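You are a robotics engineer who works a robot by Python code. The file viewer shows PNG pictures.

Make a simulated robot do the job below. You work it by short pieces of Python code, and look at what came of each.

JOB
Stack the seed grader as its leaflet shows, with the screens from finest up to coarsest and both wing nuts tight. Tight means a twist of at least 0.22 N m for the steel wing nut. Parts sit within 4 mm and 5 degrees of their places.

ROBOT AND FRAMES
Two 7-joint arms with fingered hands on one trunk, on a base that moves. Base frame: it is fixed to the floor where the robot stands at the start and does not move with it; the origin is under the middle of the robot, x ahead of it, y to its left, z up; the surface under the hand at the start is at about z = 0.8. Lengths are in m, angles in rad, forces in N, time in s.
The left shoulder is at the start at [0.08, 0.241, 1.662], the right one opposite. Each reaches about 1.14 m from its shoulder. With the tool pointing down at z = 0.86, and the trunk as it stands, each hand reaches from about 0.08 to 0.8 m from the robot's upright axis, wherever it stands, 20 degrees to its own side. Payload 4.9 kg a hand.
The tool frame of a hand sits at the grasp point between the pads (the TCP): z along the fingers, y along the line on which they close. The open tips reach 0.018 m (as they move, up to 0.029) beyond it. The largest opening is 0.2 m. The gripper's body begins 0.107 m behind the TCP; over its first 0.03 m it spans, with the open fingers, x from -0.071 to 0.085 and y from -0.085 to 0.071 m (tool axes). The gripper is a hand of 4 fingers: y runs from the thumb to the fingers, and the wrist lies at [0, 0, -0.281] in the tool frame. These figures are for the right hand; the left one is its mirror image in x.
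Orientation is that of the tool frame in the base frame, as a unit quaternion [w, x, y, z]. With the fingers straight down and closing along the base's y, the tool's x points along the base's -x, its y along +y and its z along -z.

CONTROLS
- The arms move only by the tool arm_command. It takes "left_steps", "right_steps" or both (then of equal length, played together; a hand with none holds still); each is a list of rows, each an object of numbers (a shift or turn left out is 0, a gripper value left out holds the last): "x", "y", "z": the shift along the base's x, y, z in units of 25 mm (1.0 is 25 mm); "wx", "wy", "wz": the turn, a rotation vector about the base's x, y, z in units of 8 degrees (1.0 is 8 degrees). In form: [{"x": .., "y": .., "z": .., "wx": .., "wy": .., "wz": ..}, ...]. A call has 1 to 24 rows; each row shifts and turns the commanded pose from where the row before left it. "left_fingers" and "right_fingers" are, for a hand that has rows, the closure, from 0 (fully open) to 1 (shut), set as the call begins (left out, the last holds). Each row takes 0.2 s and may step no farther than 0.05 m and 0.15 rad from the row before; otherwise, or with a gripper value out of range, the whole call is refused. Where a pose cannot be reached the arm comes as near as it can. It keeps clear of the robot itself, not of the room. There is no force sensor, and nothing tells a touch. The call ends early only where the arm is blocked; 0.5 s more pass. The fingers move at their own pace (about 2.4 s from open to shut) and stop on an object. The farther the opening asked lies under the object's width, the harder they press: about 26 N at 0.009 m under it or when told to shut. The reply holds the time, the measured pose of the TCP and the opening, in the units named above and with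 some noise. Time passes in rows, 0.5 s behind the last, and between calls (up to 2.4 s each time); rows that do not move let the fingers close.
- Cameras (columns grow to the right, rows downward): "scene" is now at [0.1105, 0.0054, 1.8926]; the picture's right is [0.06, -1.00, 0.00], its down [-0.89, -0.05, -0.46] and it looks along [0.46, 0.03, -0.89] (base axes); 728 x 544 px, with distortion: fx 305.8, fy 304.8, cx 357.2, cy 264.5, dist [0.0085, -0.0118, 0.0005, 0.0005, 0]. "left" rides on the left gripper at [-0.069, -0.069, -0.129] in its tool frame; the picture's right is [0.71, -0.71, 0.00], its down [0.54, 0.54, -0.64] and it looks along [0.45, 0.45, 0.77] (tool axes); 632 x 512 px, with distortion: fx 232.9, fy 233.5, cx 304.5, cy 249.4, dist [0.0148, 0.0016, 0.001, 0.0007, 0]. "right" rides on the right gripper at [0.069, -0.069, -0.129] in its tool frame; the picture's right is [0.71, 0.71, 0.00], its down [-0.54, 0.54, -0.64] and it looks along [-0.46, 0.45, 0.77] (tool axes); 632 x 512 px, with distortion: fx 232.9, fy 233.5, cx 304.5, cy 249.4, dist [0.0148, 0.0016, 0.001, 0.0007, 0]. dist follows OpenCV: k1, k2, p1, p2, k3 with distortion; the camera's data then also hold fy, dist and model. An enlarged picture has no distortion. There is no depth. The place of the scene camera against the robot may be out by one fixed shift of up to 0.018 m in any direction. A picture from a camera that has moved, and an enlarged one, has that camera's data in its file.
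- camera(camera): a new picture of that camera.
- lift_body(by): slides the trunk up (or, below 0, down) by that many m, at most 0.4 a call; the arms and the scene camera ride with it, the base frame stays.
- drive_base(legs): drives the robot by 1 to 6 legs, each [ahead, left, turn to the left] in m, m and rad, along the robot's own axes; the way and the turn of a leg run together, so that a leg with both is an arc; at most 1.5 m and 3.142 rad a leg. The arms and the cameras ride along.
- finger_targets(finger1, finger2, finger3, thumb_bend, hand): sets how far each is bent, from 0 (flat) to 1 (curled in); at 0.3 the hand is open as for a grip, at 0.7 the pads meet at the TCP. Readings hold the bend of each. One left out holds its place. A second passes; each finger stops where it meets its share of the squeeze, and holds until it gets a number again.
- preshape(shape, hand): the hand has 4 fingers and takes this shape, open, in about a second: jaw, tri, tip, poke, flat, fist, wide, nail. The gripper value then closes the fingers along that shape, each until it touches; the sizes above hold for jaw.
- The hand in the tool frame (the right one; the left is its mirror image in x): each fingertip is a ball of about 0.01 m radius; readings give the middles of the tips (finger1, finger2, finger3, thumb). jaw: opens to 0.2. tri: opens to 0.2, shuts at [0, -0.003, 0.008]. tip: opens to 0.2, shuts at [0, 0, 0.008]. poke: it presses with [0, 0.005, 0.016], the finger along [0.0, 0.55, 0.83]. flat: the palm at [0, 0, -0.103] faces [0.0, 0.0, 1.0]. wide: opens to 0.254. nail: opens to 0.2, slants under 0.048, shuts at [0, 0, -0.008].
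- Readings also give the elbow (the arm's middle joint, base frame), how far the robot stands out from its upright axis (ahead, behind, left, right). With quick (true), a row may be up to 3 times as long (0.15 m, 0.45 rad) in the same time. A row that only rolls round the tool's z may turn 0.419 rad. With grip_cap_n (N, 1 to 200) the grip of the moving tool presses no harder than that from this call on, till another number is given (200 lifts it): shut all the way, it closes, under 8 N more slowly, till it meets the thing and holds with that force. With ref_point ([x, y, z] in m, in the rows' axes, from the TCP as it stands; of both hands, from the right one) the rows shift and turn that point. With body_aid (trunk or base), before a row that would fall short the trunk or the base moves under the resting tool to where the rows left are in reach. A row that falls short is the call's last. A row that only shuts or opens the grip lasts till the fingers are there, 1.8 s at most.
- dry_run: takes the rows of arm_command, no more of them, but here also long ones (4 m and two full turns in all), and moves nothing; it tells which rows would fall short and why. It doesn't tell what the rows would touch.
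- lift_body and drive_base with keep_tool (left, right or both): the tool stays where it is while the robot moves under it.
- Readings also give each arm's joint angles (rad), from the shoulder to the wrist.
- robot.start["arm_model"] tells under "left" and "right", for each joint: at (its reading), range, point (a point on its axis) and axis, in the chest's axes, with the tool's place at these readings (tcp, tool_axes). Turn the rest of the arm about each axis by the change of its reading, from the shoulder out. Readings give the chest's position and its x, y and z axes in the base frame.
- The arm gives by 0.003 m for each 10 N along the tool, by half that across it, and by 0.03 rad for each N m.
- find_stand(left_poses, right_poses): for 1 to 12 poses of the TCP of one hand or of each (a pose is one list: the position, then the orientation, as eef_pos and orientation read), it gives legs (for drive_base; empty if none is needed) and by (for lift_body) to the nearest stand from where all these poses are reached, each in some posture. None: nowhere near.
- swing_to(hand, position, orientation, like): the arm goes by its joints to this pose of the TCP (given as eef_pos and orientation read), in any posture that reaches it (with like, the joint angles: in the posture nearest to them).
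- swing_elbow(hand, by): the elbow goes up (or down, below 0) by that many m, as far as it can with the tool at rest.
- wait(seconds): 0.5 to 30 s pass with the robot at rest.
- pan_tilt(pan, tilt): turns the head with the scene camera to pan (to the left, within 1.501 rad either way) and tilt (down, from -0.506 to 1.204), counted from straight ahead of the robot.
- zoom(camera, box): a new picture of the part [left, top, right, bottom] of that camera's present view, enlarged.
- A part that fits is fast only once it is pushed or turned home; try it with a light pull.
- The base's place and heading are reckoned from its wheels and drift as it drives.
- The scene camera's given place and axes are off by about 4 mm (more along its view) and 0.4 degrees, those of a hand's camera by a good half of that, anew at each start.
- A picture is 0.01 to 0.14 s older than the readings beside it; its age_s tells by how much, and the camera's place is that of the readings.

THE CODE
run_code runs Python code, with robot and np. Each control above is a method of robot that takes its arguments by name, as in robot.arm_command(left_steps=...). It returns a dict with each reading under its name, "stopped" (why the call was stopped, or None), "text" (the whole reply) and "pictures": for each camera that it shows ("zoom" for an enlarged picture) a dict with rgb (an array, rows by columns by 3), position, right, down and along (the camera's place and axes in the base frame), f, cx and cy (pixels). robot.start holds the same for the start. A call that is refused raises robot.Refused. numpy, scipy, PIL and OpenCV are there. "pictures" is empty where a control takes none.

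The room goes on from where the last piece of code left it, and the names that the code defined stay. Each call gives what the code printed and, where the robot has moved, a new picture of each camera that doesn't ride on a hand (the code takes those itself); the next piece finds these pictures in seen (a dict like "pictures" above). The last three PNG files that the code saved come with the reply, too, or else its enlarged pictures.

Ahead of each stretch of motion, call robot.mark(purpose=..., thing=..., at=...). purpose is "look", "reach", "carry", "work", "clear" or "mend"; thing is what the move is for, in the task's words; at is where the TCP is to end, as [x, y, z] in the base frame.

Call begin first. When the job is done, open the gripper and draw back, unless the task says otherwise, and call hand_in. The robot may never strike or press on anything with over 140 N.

Request:
begin()

```text
The code runs in /workdir/runs/start0.
t: 0.0
left_eef_pos: [0.6201, 0.6134, 1.0865]
left_orientation: [-0.001, 0.001, 1.0, -0.001]
left_width: 0.1998
left_shape: jaw
left_bend: [0.3, 0.3, 0.3, 0.3]
left_fingertips: [[-0.1099, 0.0002, 0.0079], [0.0003, 0.1098, 0.0083], [0.1099, 0.0002, 0.0077], [-0.0001, -0.1093, 0.0081]]
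left_joint angles: [0.585, 0.483, 0.031, 1.393, -0.014, -1.874, 0.955]
left_elbow: [0.2837, 0.3769, 1.2845]
right_eef_pos: [0.6711, -0.4578, 1.0505]
right_orientation: [-0.001, 0.0, 1.0, 0.001]
right_width: 0.1999
right_shape: jaw
right_bend: [0.3, 0.3, 0.3, 0.3]
right_fingertips: [[0.1096, 0.0001, 0.0078], [0.0001, 0.1093, 0.008], [-0.1092, 0.0004, 0.0084], [-0.0004, -0.1101, 0.0079]]
right_joint angles: [0.319, 0.408, 0.049, 1.422, -0.019, -1.827, -1.939]
right_elbow: [0.2822, -0.3088, 1.2678]
trunk travel left (down, up): [-0.68, 0.16]
robot x, y, heading: [0.0014, 0.003, -0.003]
stands out: [0.792, 0.3, 0.733, 0.578]
chest position: [0.007, 0.001, 1.6617]
chest axes: [[1.0, 0.0, -0.0042], [0.0, 1.0, -0.0005], [0.0042, 0.0005, 1.0]]
head pan, tilt: [0.061, 1.091]
at 0 s; pictures: scene
```

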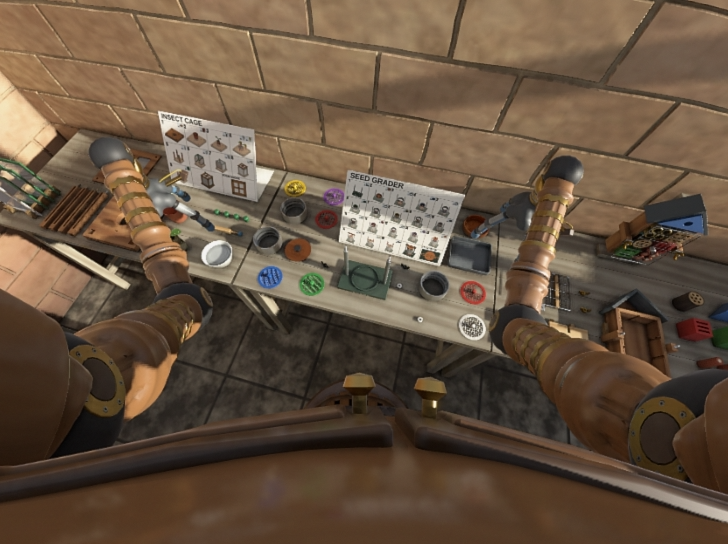

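```python
from PIL import Image
import json
print({k:v for k,v in robot.start.items() if k not in('pictures','text')})
def save(p,n):
    Image.fromarray(p['rgb']).save(n)
z1=robot.zoom(camera='scene',box=[330,160,475,270])['pictures']['zoom']
print({k:(v if k!='rgb' else v.shape) for k,v in z1.items()})
save(z1,'a.png')
z2=robot.zoom(camera='scene',box=[240,170,370,300])['pictures']['zoom']
save(z2,'b.png')
z3=robot.zoom(camera='scene',box=[330,200,510,350])['pictures']['zoom']
save(z3,'c.png')
```

```text
{'stopped': None, 't': 0.0, 'left_eef_pos': [0.6201, 0.6134, 1.0865], 'left_orientation': [-0.001, 0.001, 1.0, -0.001], 'left_width': 0.1998, 'left_shape': 'jaw', 'left_bend': [0.3, 0.3, 0.3, 0.3], 'left_fingertips': [[-0.1099, 0.0002, 0.0079], [0.0003, 0.1098, 0.0083], [0.1099, 0.0002, 0.0077], [-0.0001, -0.1093, 0.0081]], 'left_joint angles': [0.585, 0.483, 0.031, 1.393, -0.014, -1.874, 0.955], 'left_elbow': [0.2837, 0.3769, 1.2845], 'right_eef_pos': [0.6711, -0.4578, 1.0505], 'right_orientation': [-0.001, 0.0, 1.0, 0.001], 'right_width': 0.1999, 'right_shape': 'jaw', 'right_bend': [0.3, 0.3, 0.3, 0.3], 'right_fingertips': [[0.1096, 0.0001, 0.0078], [0.0001, 0.1093, 0.008], [-0.1092, 0.0004, 0.0084], [-0.0004, -0.1101, 0.0079]], 'right_joint angles': [0.319, 0.408, 0.049, 1.422, -0.019, -1.827, -1.939], 'right_elbow': [0.2822, -0.3088, 1.2678], 'trunk travel left (down, up)': [-0.68, 0.16], 'robot x, y, heading': [0.0014, 0.003, -0.003], 'stands out': [0.792, 0.3, 0.733, 0.578], 'chest position': [0.007, 0.001, 1.6617], 'chest axes': [[1.0, 0.0, -0.0042], [0.0, 1.0, -0.0005], [0.0042, 0.0005, 1.0]], 'head pan, tilt': [0.061, 1.091], 'arm_model': {'left': {'at': [0.58538, 0.48381, 0.03107, 1.39277, -0.01326, -1.87361, 0.954], 'range': [[-1.8675, 1.8675], [-1.15192,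 2.16421], [-2.56563, 2.56563], [0.03491, 2.56563], [-2.86234, 2.86234], [-2.00713, 2.00713], [-3.00197, 3.00197]], 'point': [[0.0725, 0.24, 0.1109], [0.073, 0.2401, 0.0006], [0.1255, 0.2746, -0.1179], [0.2778, 0.3765, -0.3751], [0.391, 0.4562, -0.3744], [0.6089, 0.6111, -0.289], [0.6094, 0.6112, -0.359]], 'axis': [[-0.0042, -0.0005, 1.0], [0.5525, -0.8335, 0.0019], [-0.3914, -0.2574, 0.8835], [0.5751, -0.8179, 0.0165], [-0.7763, -0.552, -0.3043], [0.5785, -0.8157, 0.0039], [-0.0074, -0.0005, 1.0]], 'slides': [False, False, False, False, False, False, False], 'tcp': [0.611, 0.6113, -0.5697], 'tool_axes': [[-1.0, 0.0, -0.0074], [0.0, 1.0, 0.0005], [0.0074, 0.0005, -1.0]]}, 'right': {'at': [0.31974, 0.40841, 0.04869, 1.42175, -0.01868, -1.82684, -1.93976], 'range': [[-1.8675, 1.8675], [-1.15192, 2.16421], [-2.56563, 2.56563], [0.03491, 2.56563], [-2.86234, 2.86234], [-2.00713, 2.00713], [-3.00197, 3.00197]], 'point': [[0.0725, -0.2418, 0.1106], [0.073, -0.2418, 0.0003], [0.1241, -0.2585, -0.1226], [0.2787, -0.3112, -0.3928], [0.4079, -0.3604, -0.3985], [0.6607, -0.4584, -0.3256], [0.6612, -0.4584, -0.3956]], 'axis': [[0.0042, 0.0005, -1.0], [-0.3143, -0.9493, -0.0018], [0.3809, -0.1244, -0.9162], [-0.3562, -0.9342, -0.0213], [0.9003, -0.3492, 0.2597], [-0.3608, -0.9326, -0.0032], [0.0074, 0.0006, -1.0]], 'slides': [False, False, False, False, False, False, False], 'tcp': [0.6627, -0.4583, -0.6063], 'tool_axes': [[-1.0, 0.0001, -0.0074], [0.0001, 1.0, 0.0006], [0.0074, 0.0006, -1.0]]}}}
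{'position': array([0.1105, 0.0054, 1.8926]), 'right': array([ 6.060e-02, -9.982e-01,  3.000e-04]), 'down': array([-0.8873, -0.054 , -0.458 ]), 'along': array([ 0.4572,  0.0275, -0.889 ]), 'f': 1504.1, 'cx': 141.5, 'cy': 515.6, 'age_s': 0.032, 'rgb': (543, 728, 3)}
at 0 s; pictures: a.png, b.png, c.png
```

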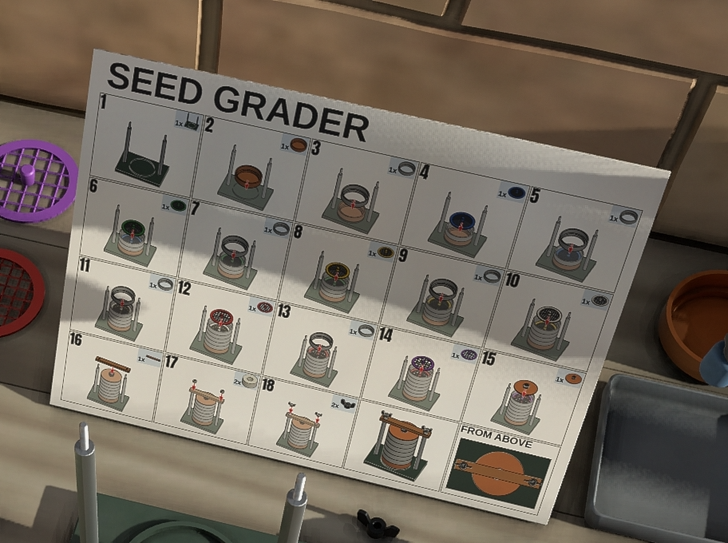

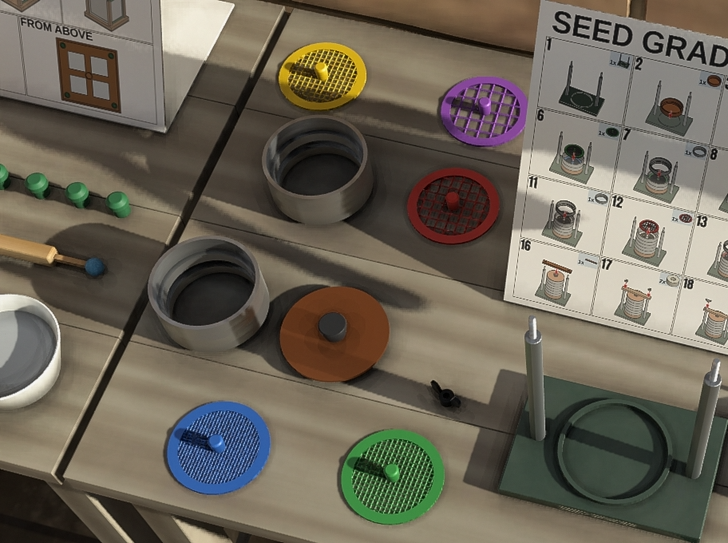

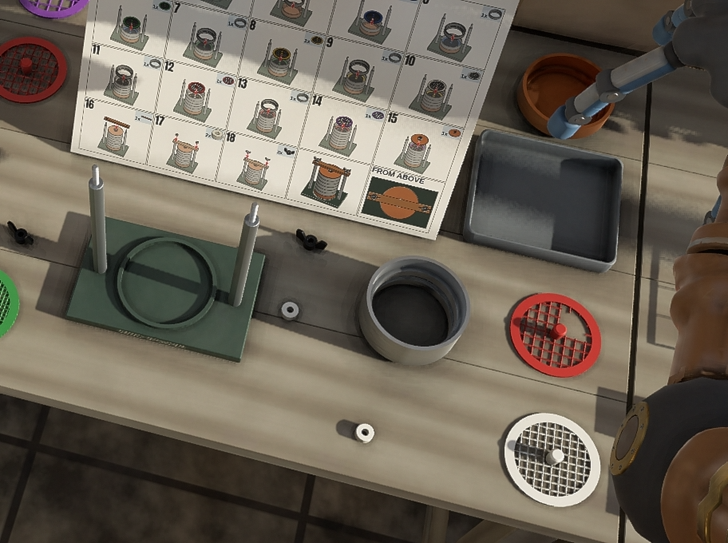

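```python
def zoom(box,n=None,cam='scene'):
    z=robot.zoom(camera=cam,box=box)['pictures']['zoom']
    if n: save(z,n)
    return z
za=zoom([340,170,405,220],'a.png')
zb=zoom([398,180,468,232],'b.png')
zc=zoom([336,205,406,258],'c.png')
```

```text
at 0 s; pictures: a.png, b.png, c.png
```

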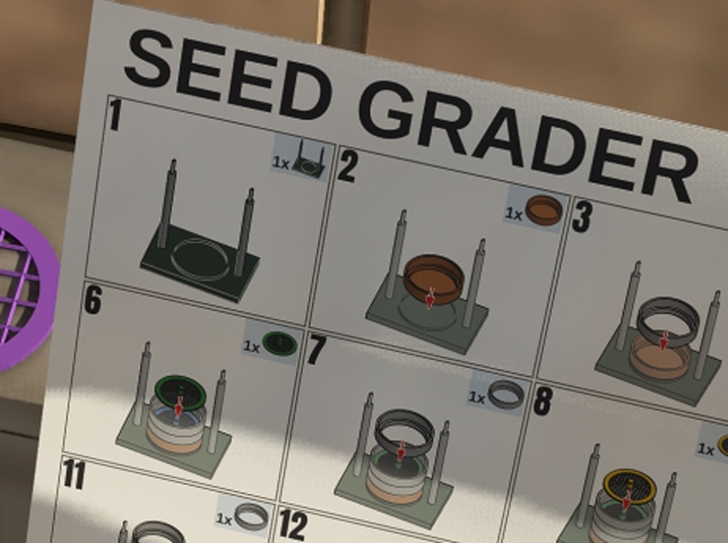

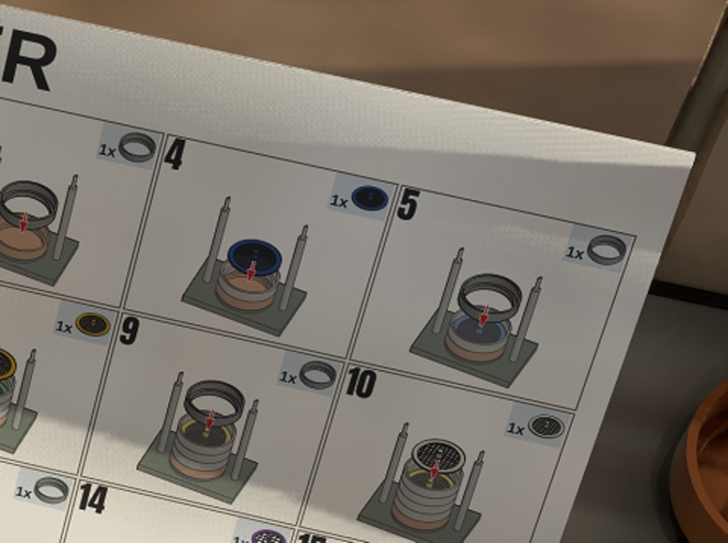

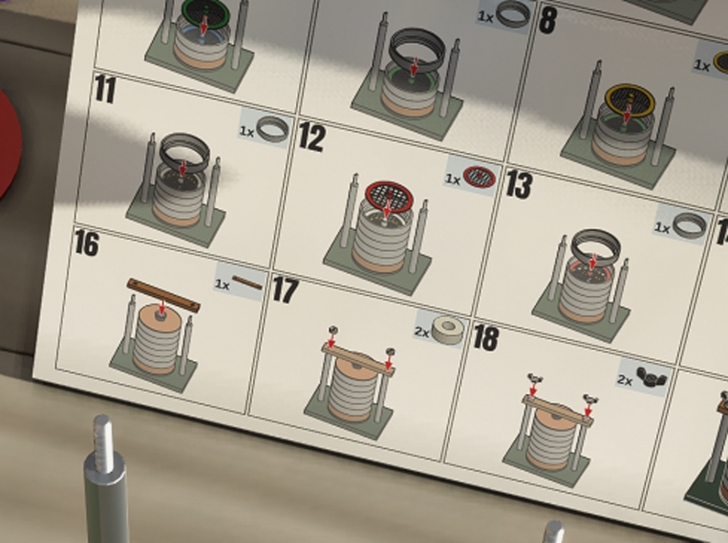

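```python
zd=zoom([385,215,455,268],'a.png')
zb=zoom([450,205,530,290],'b.png')
zc=zoom([440,270,510,345],'c.png')
```

```text
at 0 s; pictures: a.png, b.png, c.png
```

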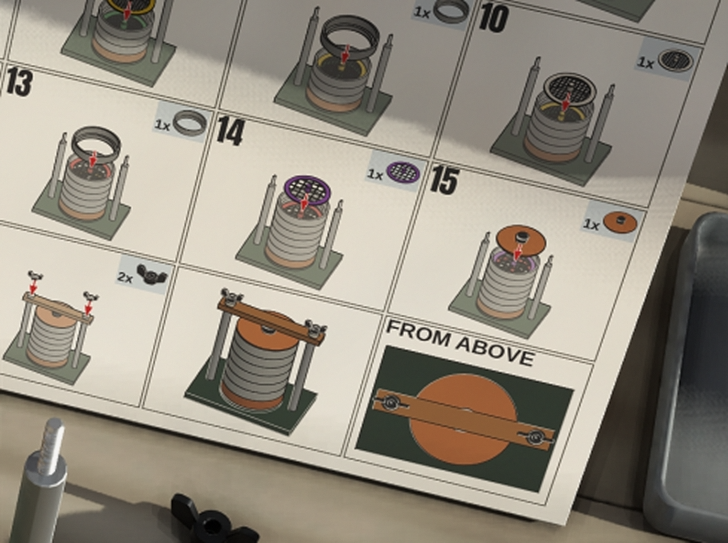

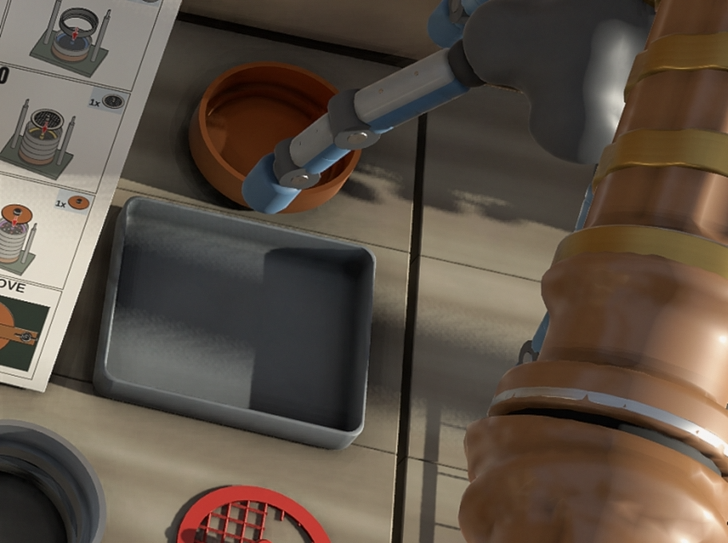

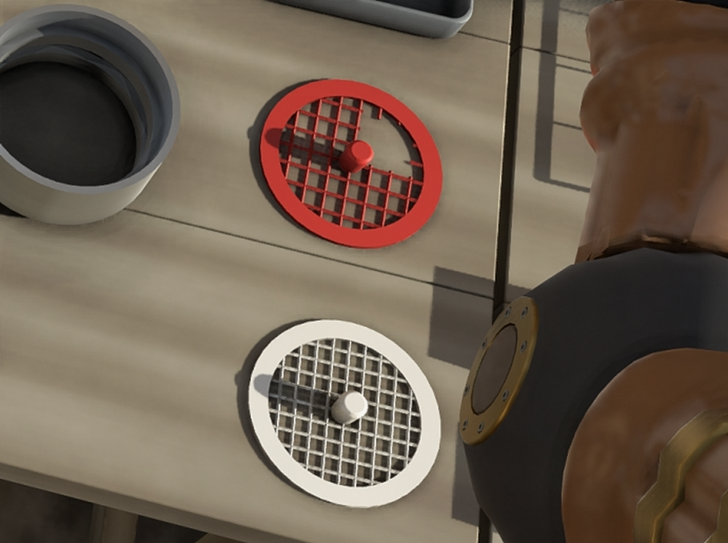

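```python
def cam(c,n=None):
    r=robot.camera(camera=c); p=r['pictures'][c]
    if n: save(p,n)
    return p
pl=cam('left','a.png'); pr=cam('right','b.png')
ps=cam('scene')
Image.fromarray(ps['rgb']).resize((1456,1088),Image.LANCZOS).save('c.png')
for p in (pl,pr,ps): print({k:(v if k!='rgb' else v.shape) for k,v in p.items()})
```

```text
{'position': array([0.6887, 0.5431, 1.2171]), 'right': array([-7.066e-01, -7.076e-01,  1.000e-04]), 'down': array([-0.5414,  0.5408,  0.6437]), 'along': array([-0.4555,  0.4548, -0.7652]), 'f': 232.9, 'cx': 304.5, 'cy': 249.4, 'fy': 233.5, 'dist': array([0.0148, 0.0016, 0.001 , 0.0007, 0.    ]), 'model': 'radial', 'age_s': 0.045, 'rgb': (512, 632, 3)}
{'position': array([ 0.6023, -0.5261,  1.181 ]), 'right': array([-7.069e-01,  7.073e-01,  3.000e-04]), 'down': array([0.5425, 0.542 , 0.6417]), 'along': array([ 0.4537,  0.4538, -0.7669]), 'f': 232.9, 'cx': 304.5, 'cy': 249.4, 'fy': 233.5, 'dist': array([0.0148, 0.0016, 0.001 , 0.0007, 0.    ]), 'model': 'radial', 'age_s': 0.049, 'rgb': (512, 632, 3)}
{'position': array([0.1105, 0.0054, 1.8926]), 'right': array([ 6.060e-02, -9.982e-01,  3.000e-04]), 'down': array([-0.8873, -0.054 , -0.458 ]), 'along': array([ 0.4572,  0.0275, -0.889 ]), 'f': 305.8, 'cx': 357.2, 'cy': 264.5, 'fy': 304.8, 'dist': array([ 0.0085, -0.0118,  0.0005,  0.0005,  0.    ]), 'model': 'radial', 'age_s': 0.032, 'rgb': (544, 728, 3)}
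at 0 s; pictures: a.png, b.png, c.png
```

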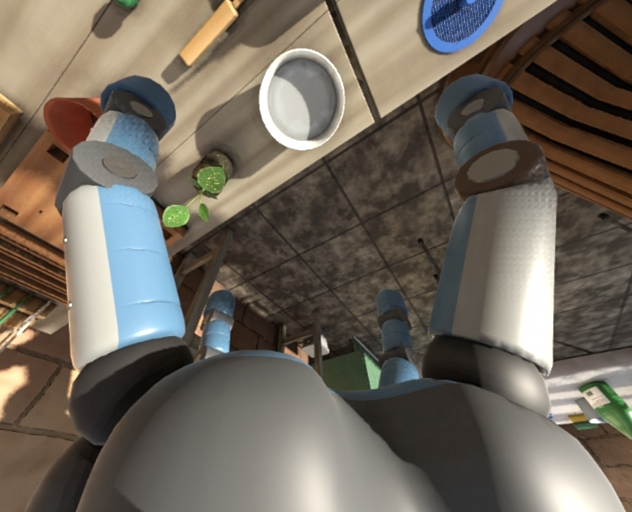

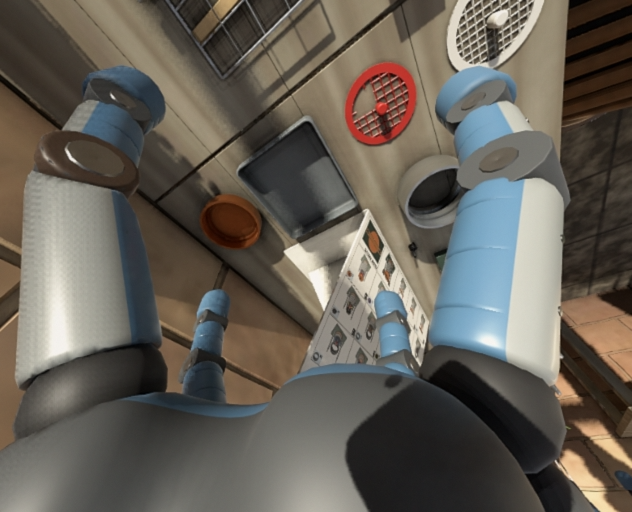

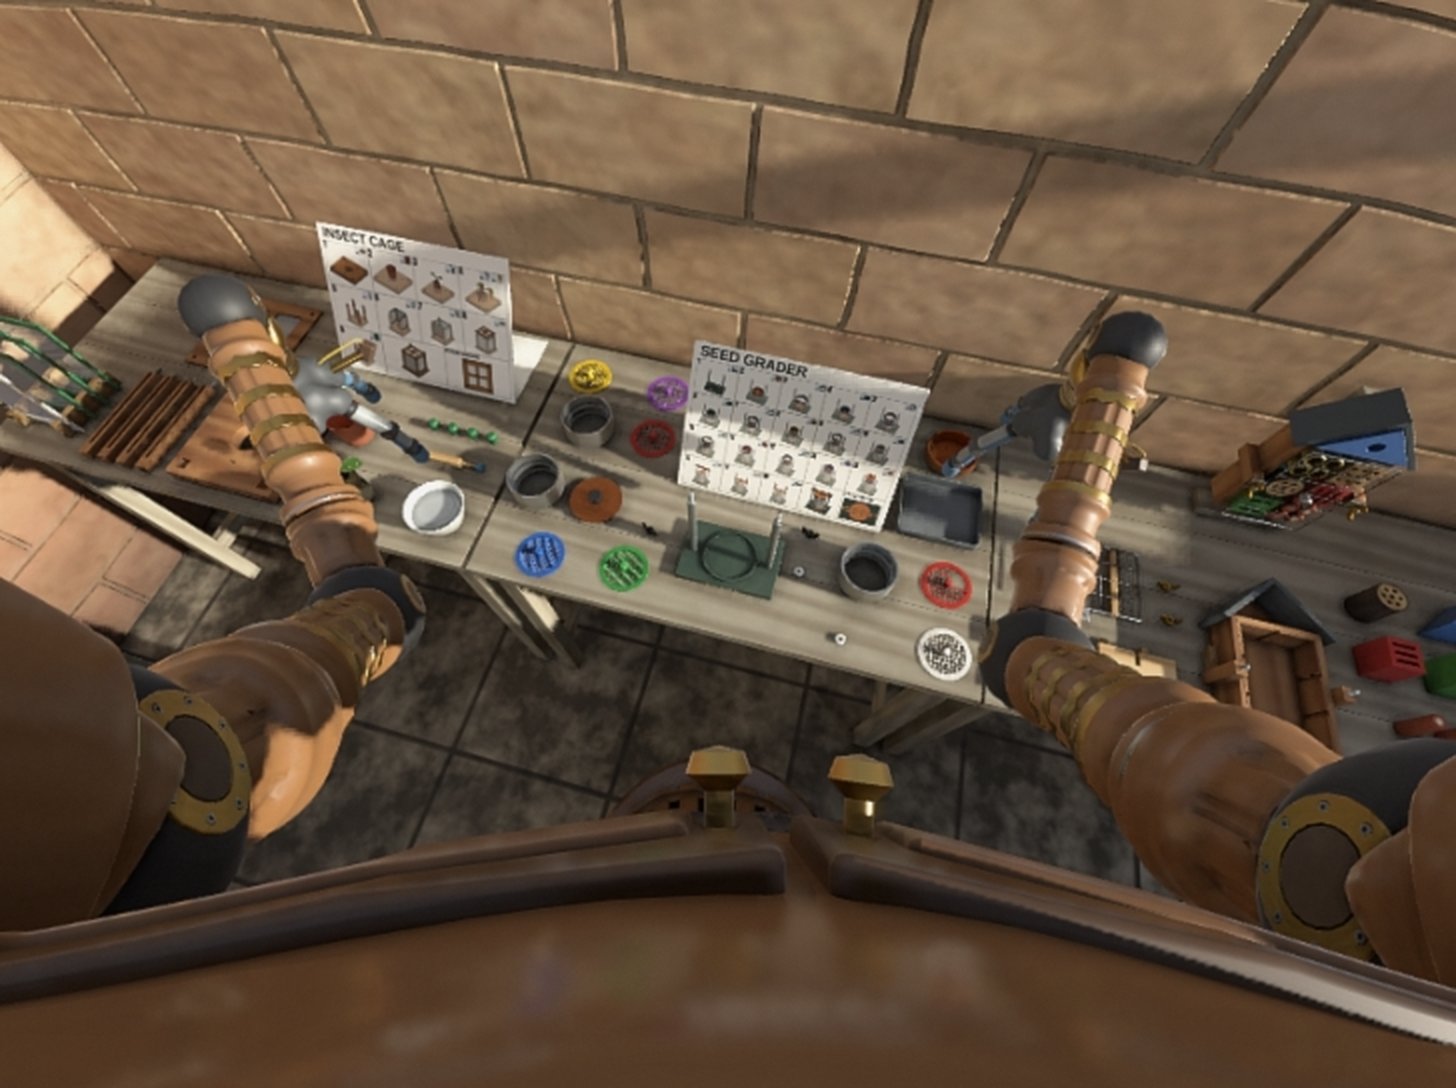

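```python
z=zoom([190,100,400,320],'a.png','right')
z=zoom([140,0,360,150],'b.png','right')
z=zoom([490,230,640,360],'c.png')
```

```text
at 0 s; pictures: a.png, b.png, c.png
```

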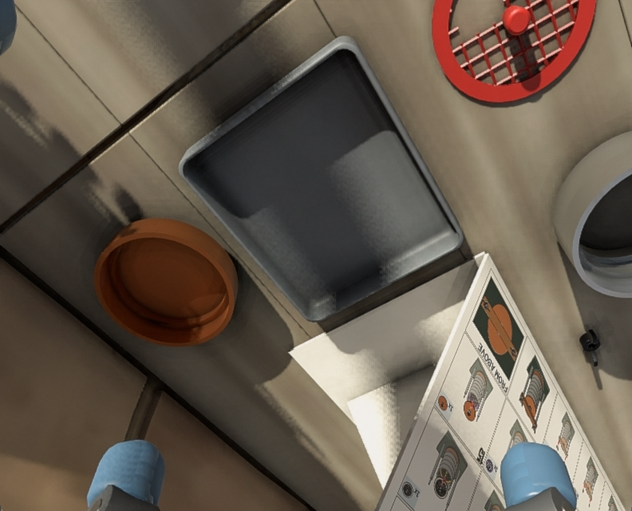

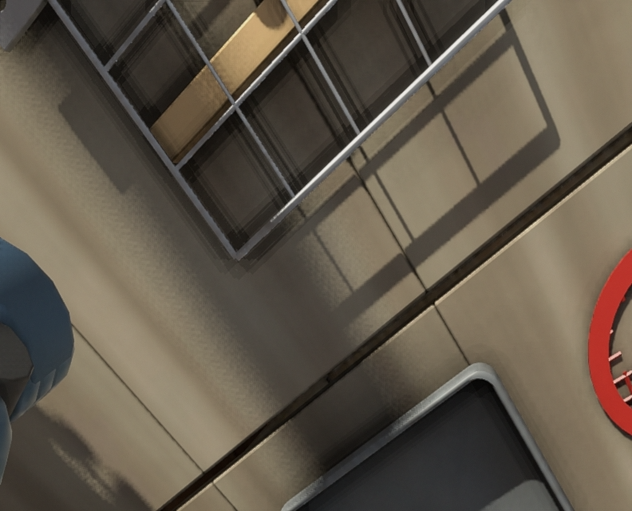

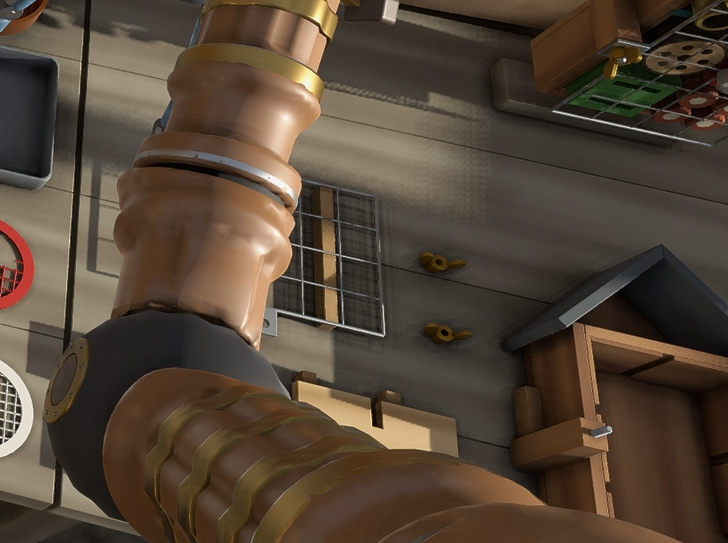

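```python
import cv2
from scipy.spatial.transform import Rotation as Rot
def axes(p):
    R=np.array([p['right'],p['down'],p['along']],float)
    U,_,Vt=np.linalg.svd(R); return U@Vt
def proj(p,X):
    X=np.asarray(X,float); c=(X-np.asarray(p['position']))@axes(p).T
    x=c[...,0]/c[...,2]; y=c[...,1]/c[...,2]
    if 'dist' in p:
        k1,k2,p1,p2,k3=p['dist']; r2=x*x+y*y; d=1+k1*r2+k2*r2**2+k3*r2**3
        x,y=x*d+2*p1*x*y+p2*(r2+2*x*x), y*d+p1*(r2+2*y*y)+2*p2*x*y
    return np.stack([p['f']*x+p['cx'],p.get('fy',p['f'])*y+p['cy']],-1)
def ray(p,uv):
    uv=np.asarray(uv,float).reshape(-1,2)
    K=np.array([[p['f'],0,p['cx']],[0,p.get('fy',p['f']),p['cy']],[0,0,1]])
    if 'dist' in p: xy=cv2.undistortPoints(uv.reshape(-1,1,2),K,np.array(p['dist'],float)).reshape(-1,2)
    else: xy=(uv-[p['cx'],p['cy']])/p['f']
    d=np.c_[xy,np.ones(len(xy))]@axes(p)
    return d/np.linalg.norm(d,axis=1,keepdims=True)
def onz(p,uv,z):
    d=ray(p,uv); o=np.asarray(p['position'])
    return (o+d*((z-o[2])/d[:,2])[:,None]).squeeze()
def tri(obs):
    A=np.zeros((3,3)); b=np.zeros(3)
    for p,uv in obs:
        d=ray(p,uv)[0]; M=np.eye(3)-np.outer(d,d); A+=M; b+=M@np.asarray(p['position'])
    X=np.linalg.solve(A,b)
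    return X,[np.round(proj(p,X)-uv,1) for p,uv in obs]
def ortho(ps,x0,x1,y0,y1,z,res=0.001):
    xs=np.arange(x1,x0,-res); ys=np.arange(y1,y0,-res)
    X,Y=np.meshgrid(xs,ys,indexing='ij'); P=np.stack([X,Y,np.full_like(X,z)],-1)
    out=np.zeros(X.shape+(3,),np.uint8)
    for p in ps:
        uv=proj(p,P).astype(np.float32); h,w=p['rgb'].shape[:2]
        m=(uv[...,0]>1)&(uv[...,0]<w-2)&(uv[...,1]>1)&(uv[...,1]<h-2)
        im=cv2.remap(p['rgb'],uv[...,0],uv[...,1],cv2.INTER_CUBIC); out[m]=im[m]
    return out
tiles=[]
for u in range(150,560,110):
    for v in (130,210,290):
        tiles.append(zoom([u,v,u+121,v+91]))
o=ortho(tiles,0.3,1.15,-0.65,0.75,0.8)
for x in np.arange(0.3,1.15,0.1):
    r=int((1.15-x)*1000); cv2.line(o,(0,r),(15,r),(255,255,0),1); cv2.putText(o,'%.1f'%x,(16,r),0,0.4,(255,255,0))
for y in np.arange(-0.6,0.75,0.1):
    c=int((0.75-y)*1000); cv2.line(o,(c,0),(c,15),(255,255,0),1); cv2.putText(o,'%.1f'%y,(c,26),0,0.4,(255,255,0))
Image.fromarray(o).save('a.png')
```

```text
at 0 s; pictures: a.png
```

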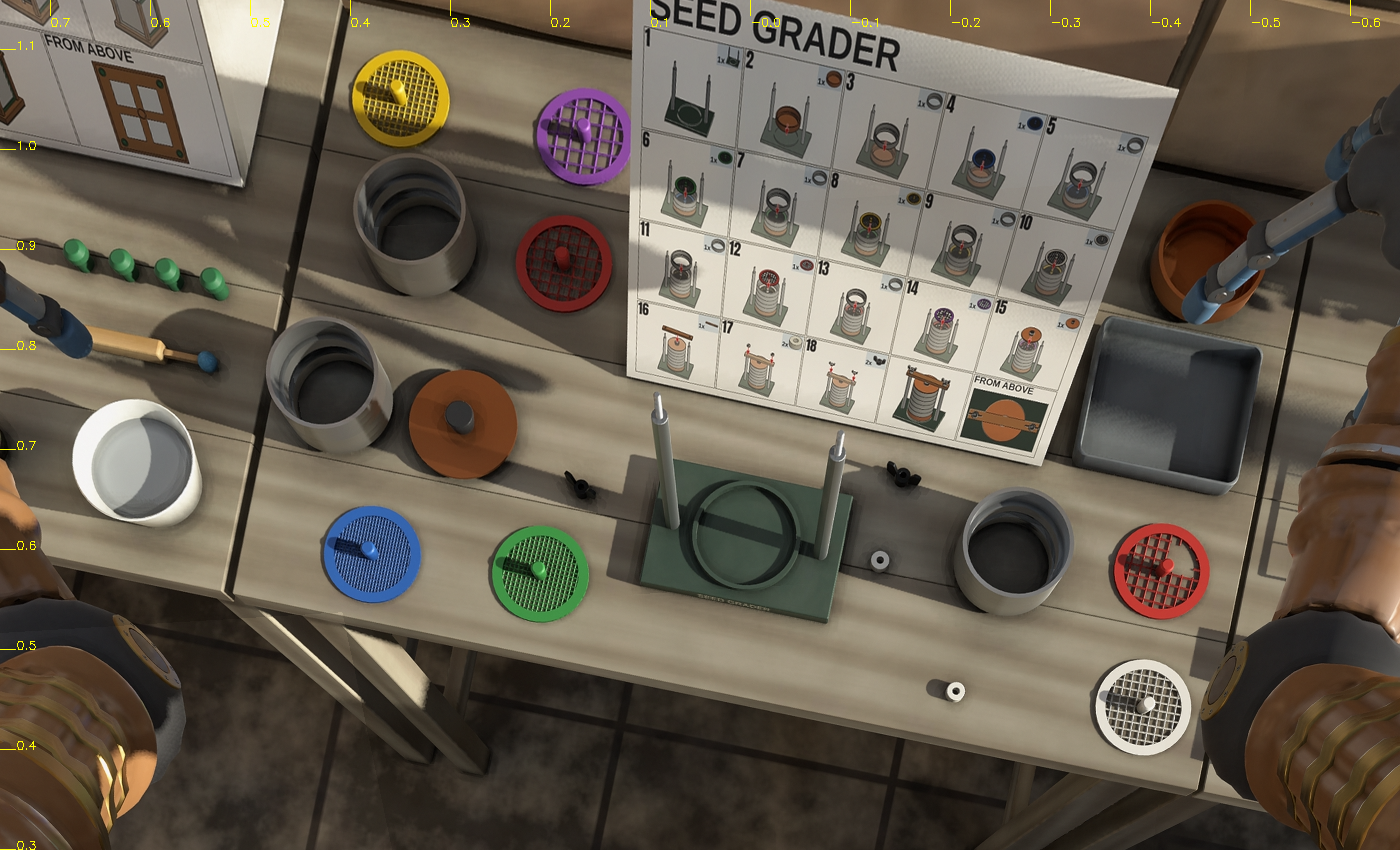

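```python
z=zoom([220,230,380,390],'a.png','right')
z=zoom([20,120,200,270],'b.png')
z=zoom([330,0,632,240],'c.png','left')
```

```text
at 0 s; pictures: a.png, b.png, c.png
```

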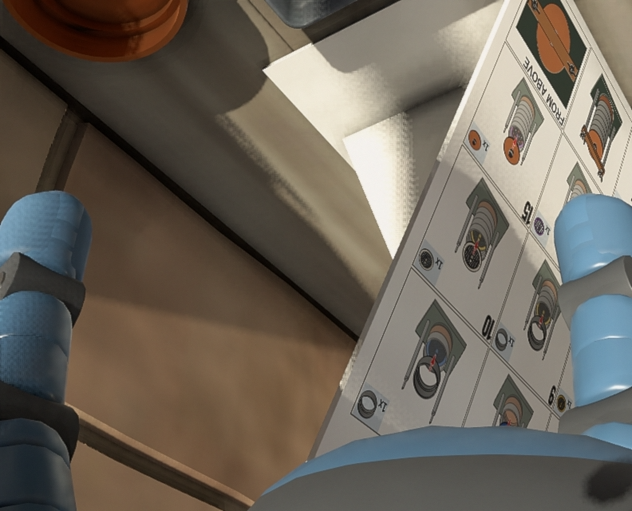

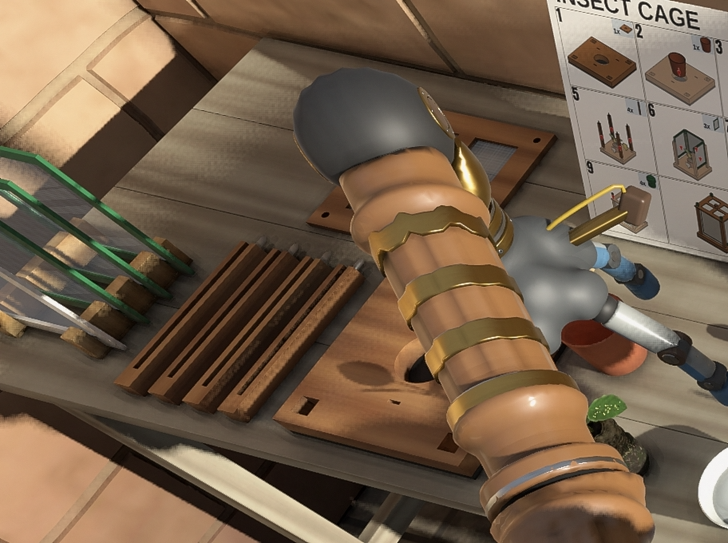

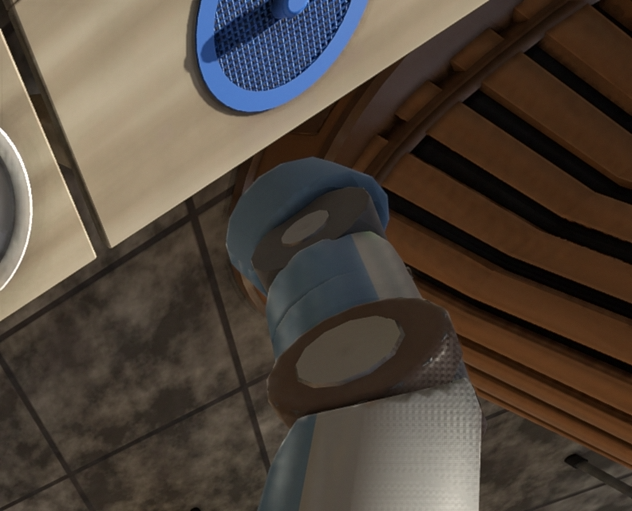

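```python
rt=[]
for u in range(0,600,150):
    for v in (0,120,240):
        rt.append(zoom([u,v,u+165,v+134],cam='right'))
o=ortho(rt,0.3,1.15,-0.95,0.45,0.8)
for x in np.arange(0.3,1.15,0.1):
    r=int((1.15-x)*1000); cv2.line(o,(0,r),(15,r),(255,255,0),1); cv2.putText(o,'%.1f'%x,(16,r),0,0.4,(255,255,0))
for y in np.arange(-0.9,0.45,0.1):
    c=int((0.45-y)*1000); cv2.line(o,(c,0),(c,15),(255,255,0),1); cv2.putText(o,'%.1f'%y,(c,26),0,0.4,(255,255,0))
Image.fromarray(o).save('a.png')
z=zoom([540,170,728,400],'b.png')
z=zoom([330,240,420,310],'c.png')
```

```text
at 0 s; pictures: a.png, b.png, c.png
```

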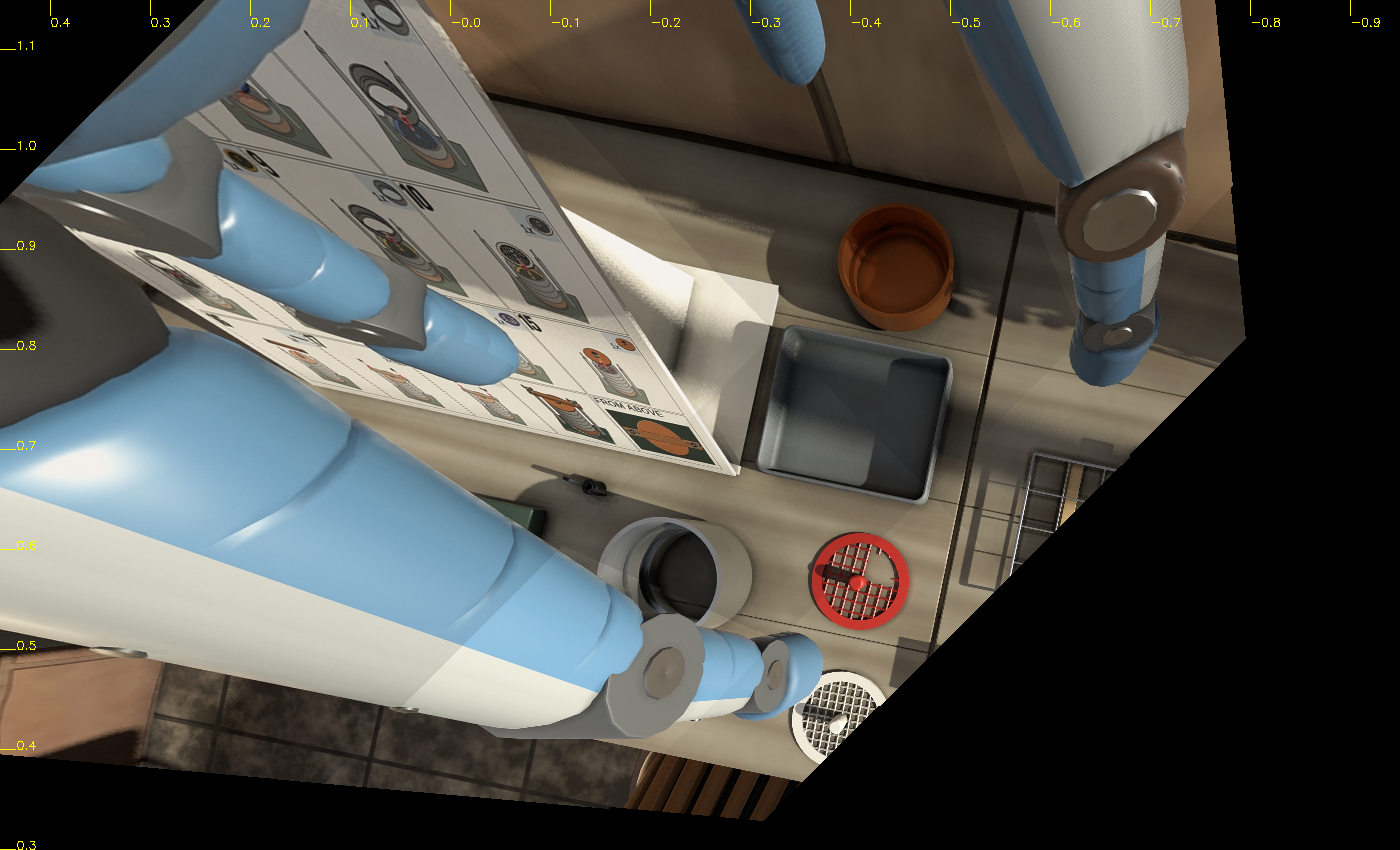

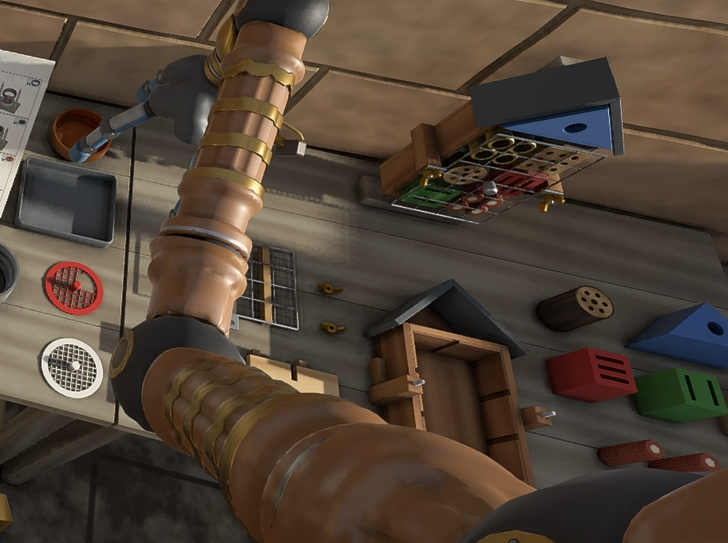

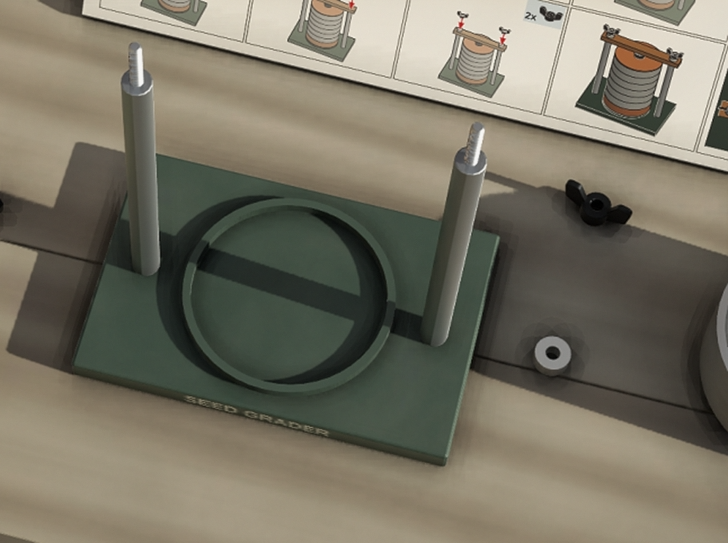

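```python
zA=zoom([245,190,335,265],'a.png')
zC=zoom([405,262,465,307],'b.png')
zR=zoom([275,170,355,235],'c.png')
```

```text
at 0 s; pictures: a.png, b.png, c.png
```

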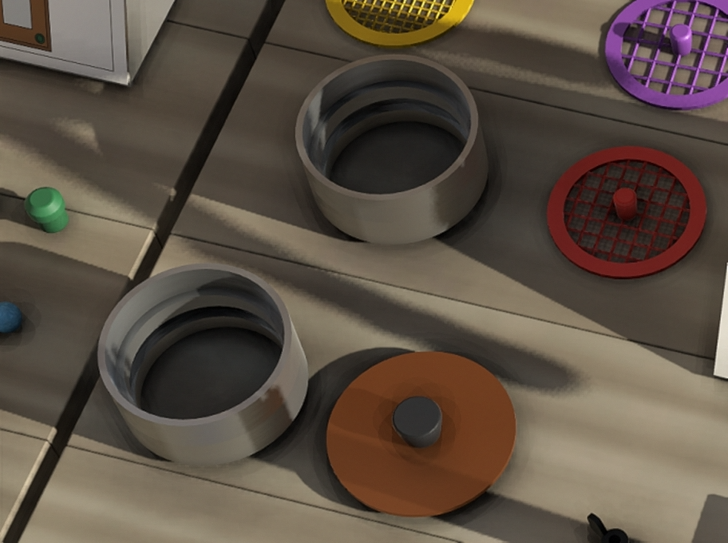

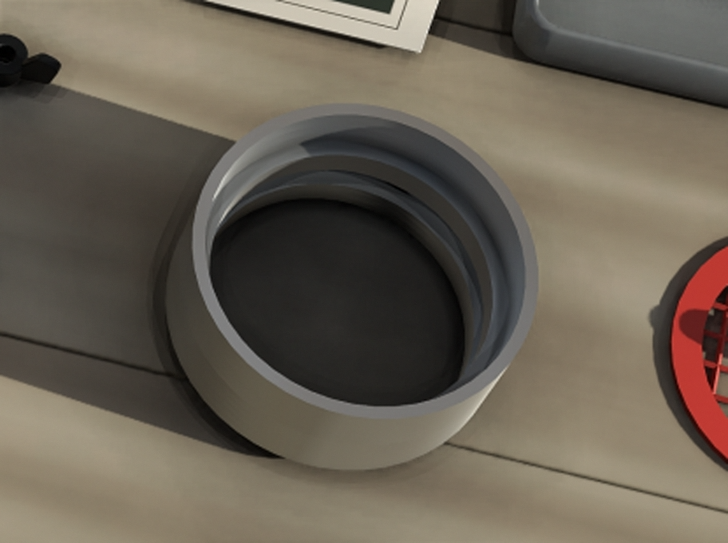

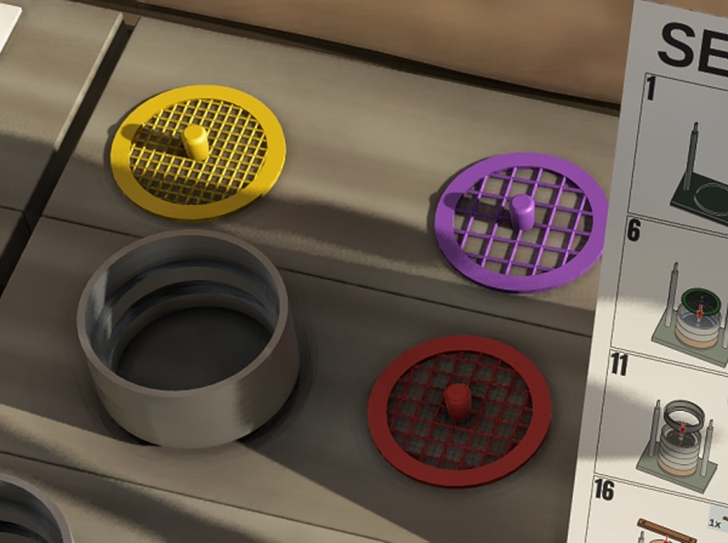

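```python
zz=zoom([385,140,485,240],'a.png','right')
zp=zoom([185,180,280,260],'b.png','right')
zh=zoom([460,150,600,255],'c.png')
```

```text
at 0 s; pictures: a.png, b.png, c.png
```

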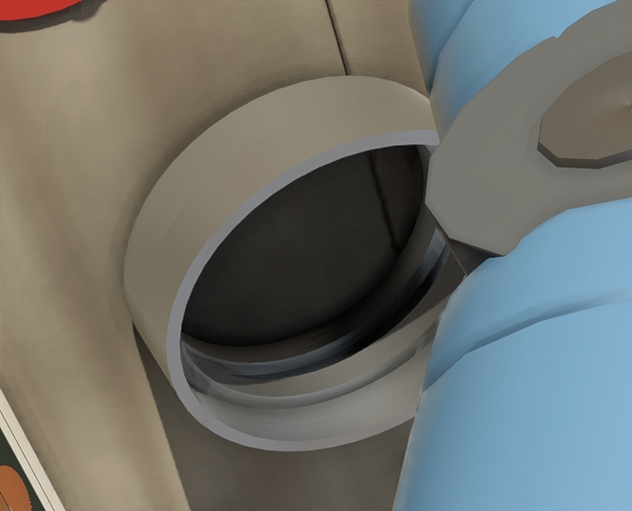

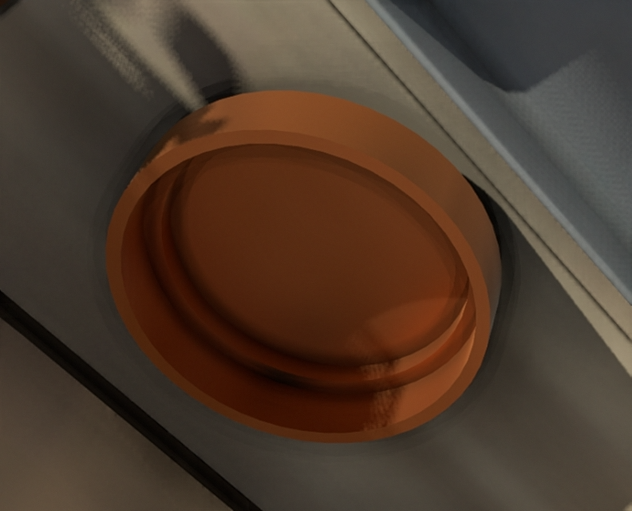

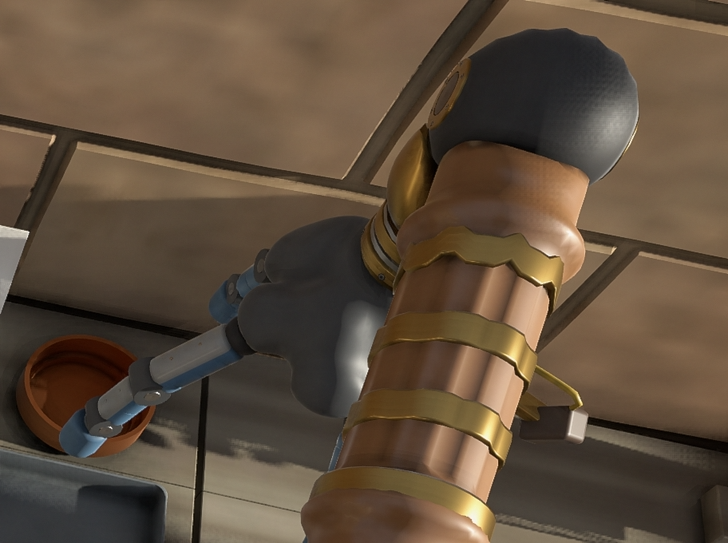

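```python
from scipy.optimize import least_squares
np.set_printoptions(precision=4,suppress=True,linewidth=150)
def fitc(p,pts,z):
    P=onz(p,pts,z)[:,:2]
    A=np.c_[2*P,np.ones(len(P))]; s=np.linalg.lstsq(A,(P**2).sum(1),rcond=None)[0]
    r=np.sqrt(s[2]+s[0]**2+s[1]**2)
    return s[:2],r,np.std(np.linalg.norm(P-s[:2],axis=1))
topC_s=[(350,104),(193,238),(538,282),(385,418),(250,130),(480,160),(260,375),(490,375)]
topC_r=[(168,350),(295,450),(415,130),(250,195),(400,420),(200,255),(190,405)]
for z in (0.84,0.85,0.86,0.87):
    print(z,fitc(zC,topC_s,z),fitc(zz,topC_r,z))
botC_s=[(166,300),(350,469),(210,400),(280,455),(430,452)]
botC_r=[(124,270),(340,76),(200,135),(270,92),(400,83),(145,200)]
for z in (0.8,0.81): print('bot',z,fitc(zC,botC_s,z),fitc(zz,botC_r,z))
panr=[(107,245),(255,130),(490,325),(345,441),(420,190),(180,375),(150,160),(440,415)]
for z in (0.82,0.83,0.84): print('pan',z,fitc(zp,panr,z))
print(fitc(zp,[(278,91),(400,122),(501,265),(470,185),(200,105)],0.8))
# leaflet
print(onz(z1,[(50,404),(547,523)],0.8))
for z in (1.0,1.05,1.1): print(z,onz(z1,[(93,48),(671,171)],z))
```

```text
0.84 (array([ 0.5901, -0.2577]), np.float64(0.05327774320008178), np.float64(0.0005286679786567494)) (array([ 0.5742, -0.2425]), np.float64(0.055136355626290254), np.float64(0.0004954388745069579))
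0.85 (array([ 0.5856, -0.2552]), np.float64(0.052771589455069434), np.float64(0.0005236454821845902)) (array([ 0.575 , -0.2508]), np.float64(0.05351945370176379), np.float64(0.00048090987525455754))
0.86 (array([ 0.581 , -0.2527]), np.float64(0.05226543571005364), np.float64(0.0005186229857124803)) (array([ 0.5759, -0.2592]), np.float64(0.051902551777242074), np.float64(0.0004663808760021412))
0.87 (array([ 0.5764, -0.2502]), np.float64(0.051759281965042064), np.float64(0.0005136004892403425)) (array([ 0.5767, -0.2675]), np.float64(0.05028564985271715), np.float64(0.00045185187674975295))
bot 0.8 (array([ 0.5894, -0.2582]), np.float64(0.05443462229416461), np.float64(0.00042175237702285457)) (array([ 0.5749, -0.2467]), np.float64(0.05471850166680314), np.float64(0.00011466384600234971))
bot 0.81 (array([ 0.585 , -0.2558]), np.float64(0.05393641048477096), np.float64(0.00041789229669134657)) (array([ 0.5756, -0.2541]), np.float64(0.05328232052069995), np.float64(0.00011165429623850912))
pan 0.82 (array([ 0.8739, -0.4492]), np.float64(0.05427419265742388), np.float64(0.0011671077864736663))
pan 0.83 (array([ 0.8664, -0.4513]), np.float64(0.0527707524176043), np.float64(0.0011347779308926791))
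pan 0.84 (array([ 0.8589, -0.4535]), np.float64(0.051267312177786906), np.float64(0.0011024480753116573))
(array([ 0.8738, -0.45  ]), np.float64(0.0551436316544064), np.float64(0.0002723962942168871))
[[ 0.7742  0.1233  0.8   ]
 [ 0.6857 -0.2912  0.8   ]]
1.0 [[ 0.9846  0.0968  1.    ]
 [ 0.8868 -0.3493  1.    ]]
1.05 [[ 0.9356  0.0917  1.05  ]
 [ 0.8433 -0.3294  1.05  ]]
1.1 [[ 0.8866  0.0866  1.1   ]
 [ 0.7999 -0.3096  1.1   ]]
at 0 s; pictures: none, as the robot has not moved
```

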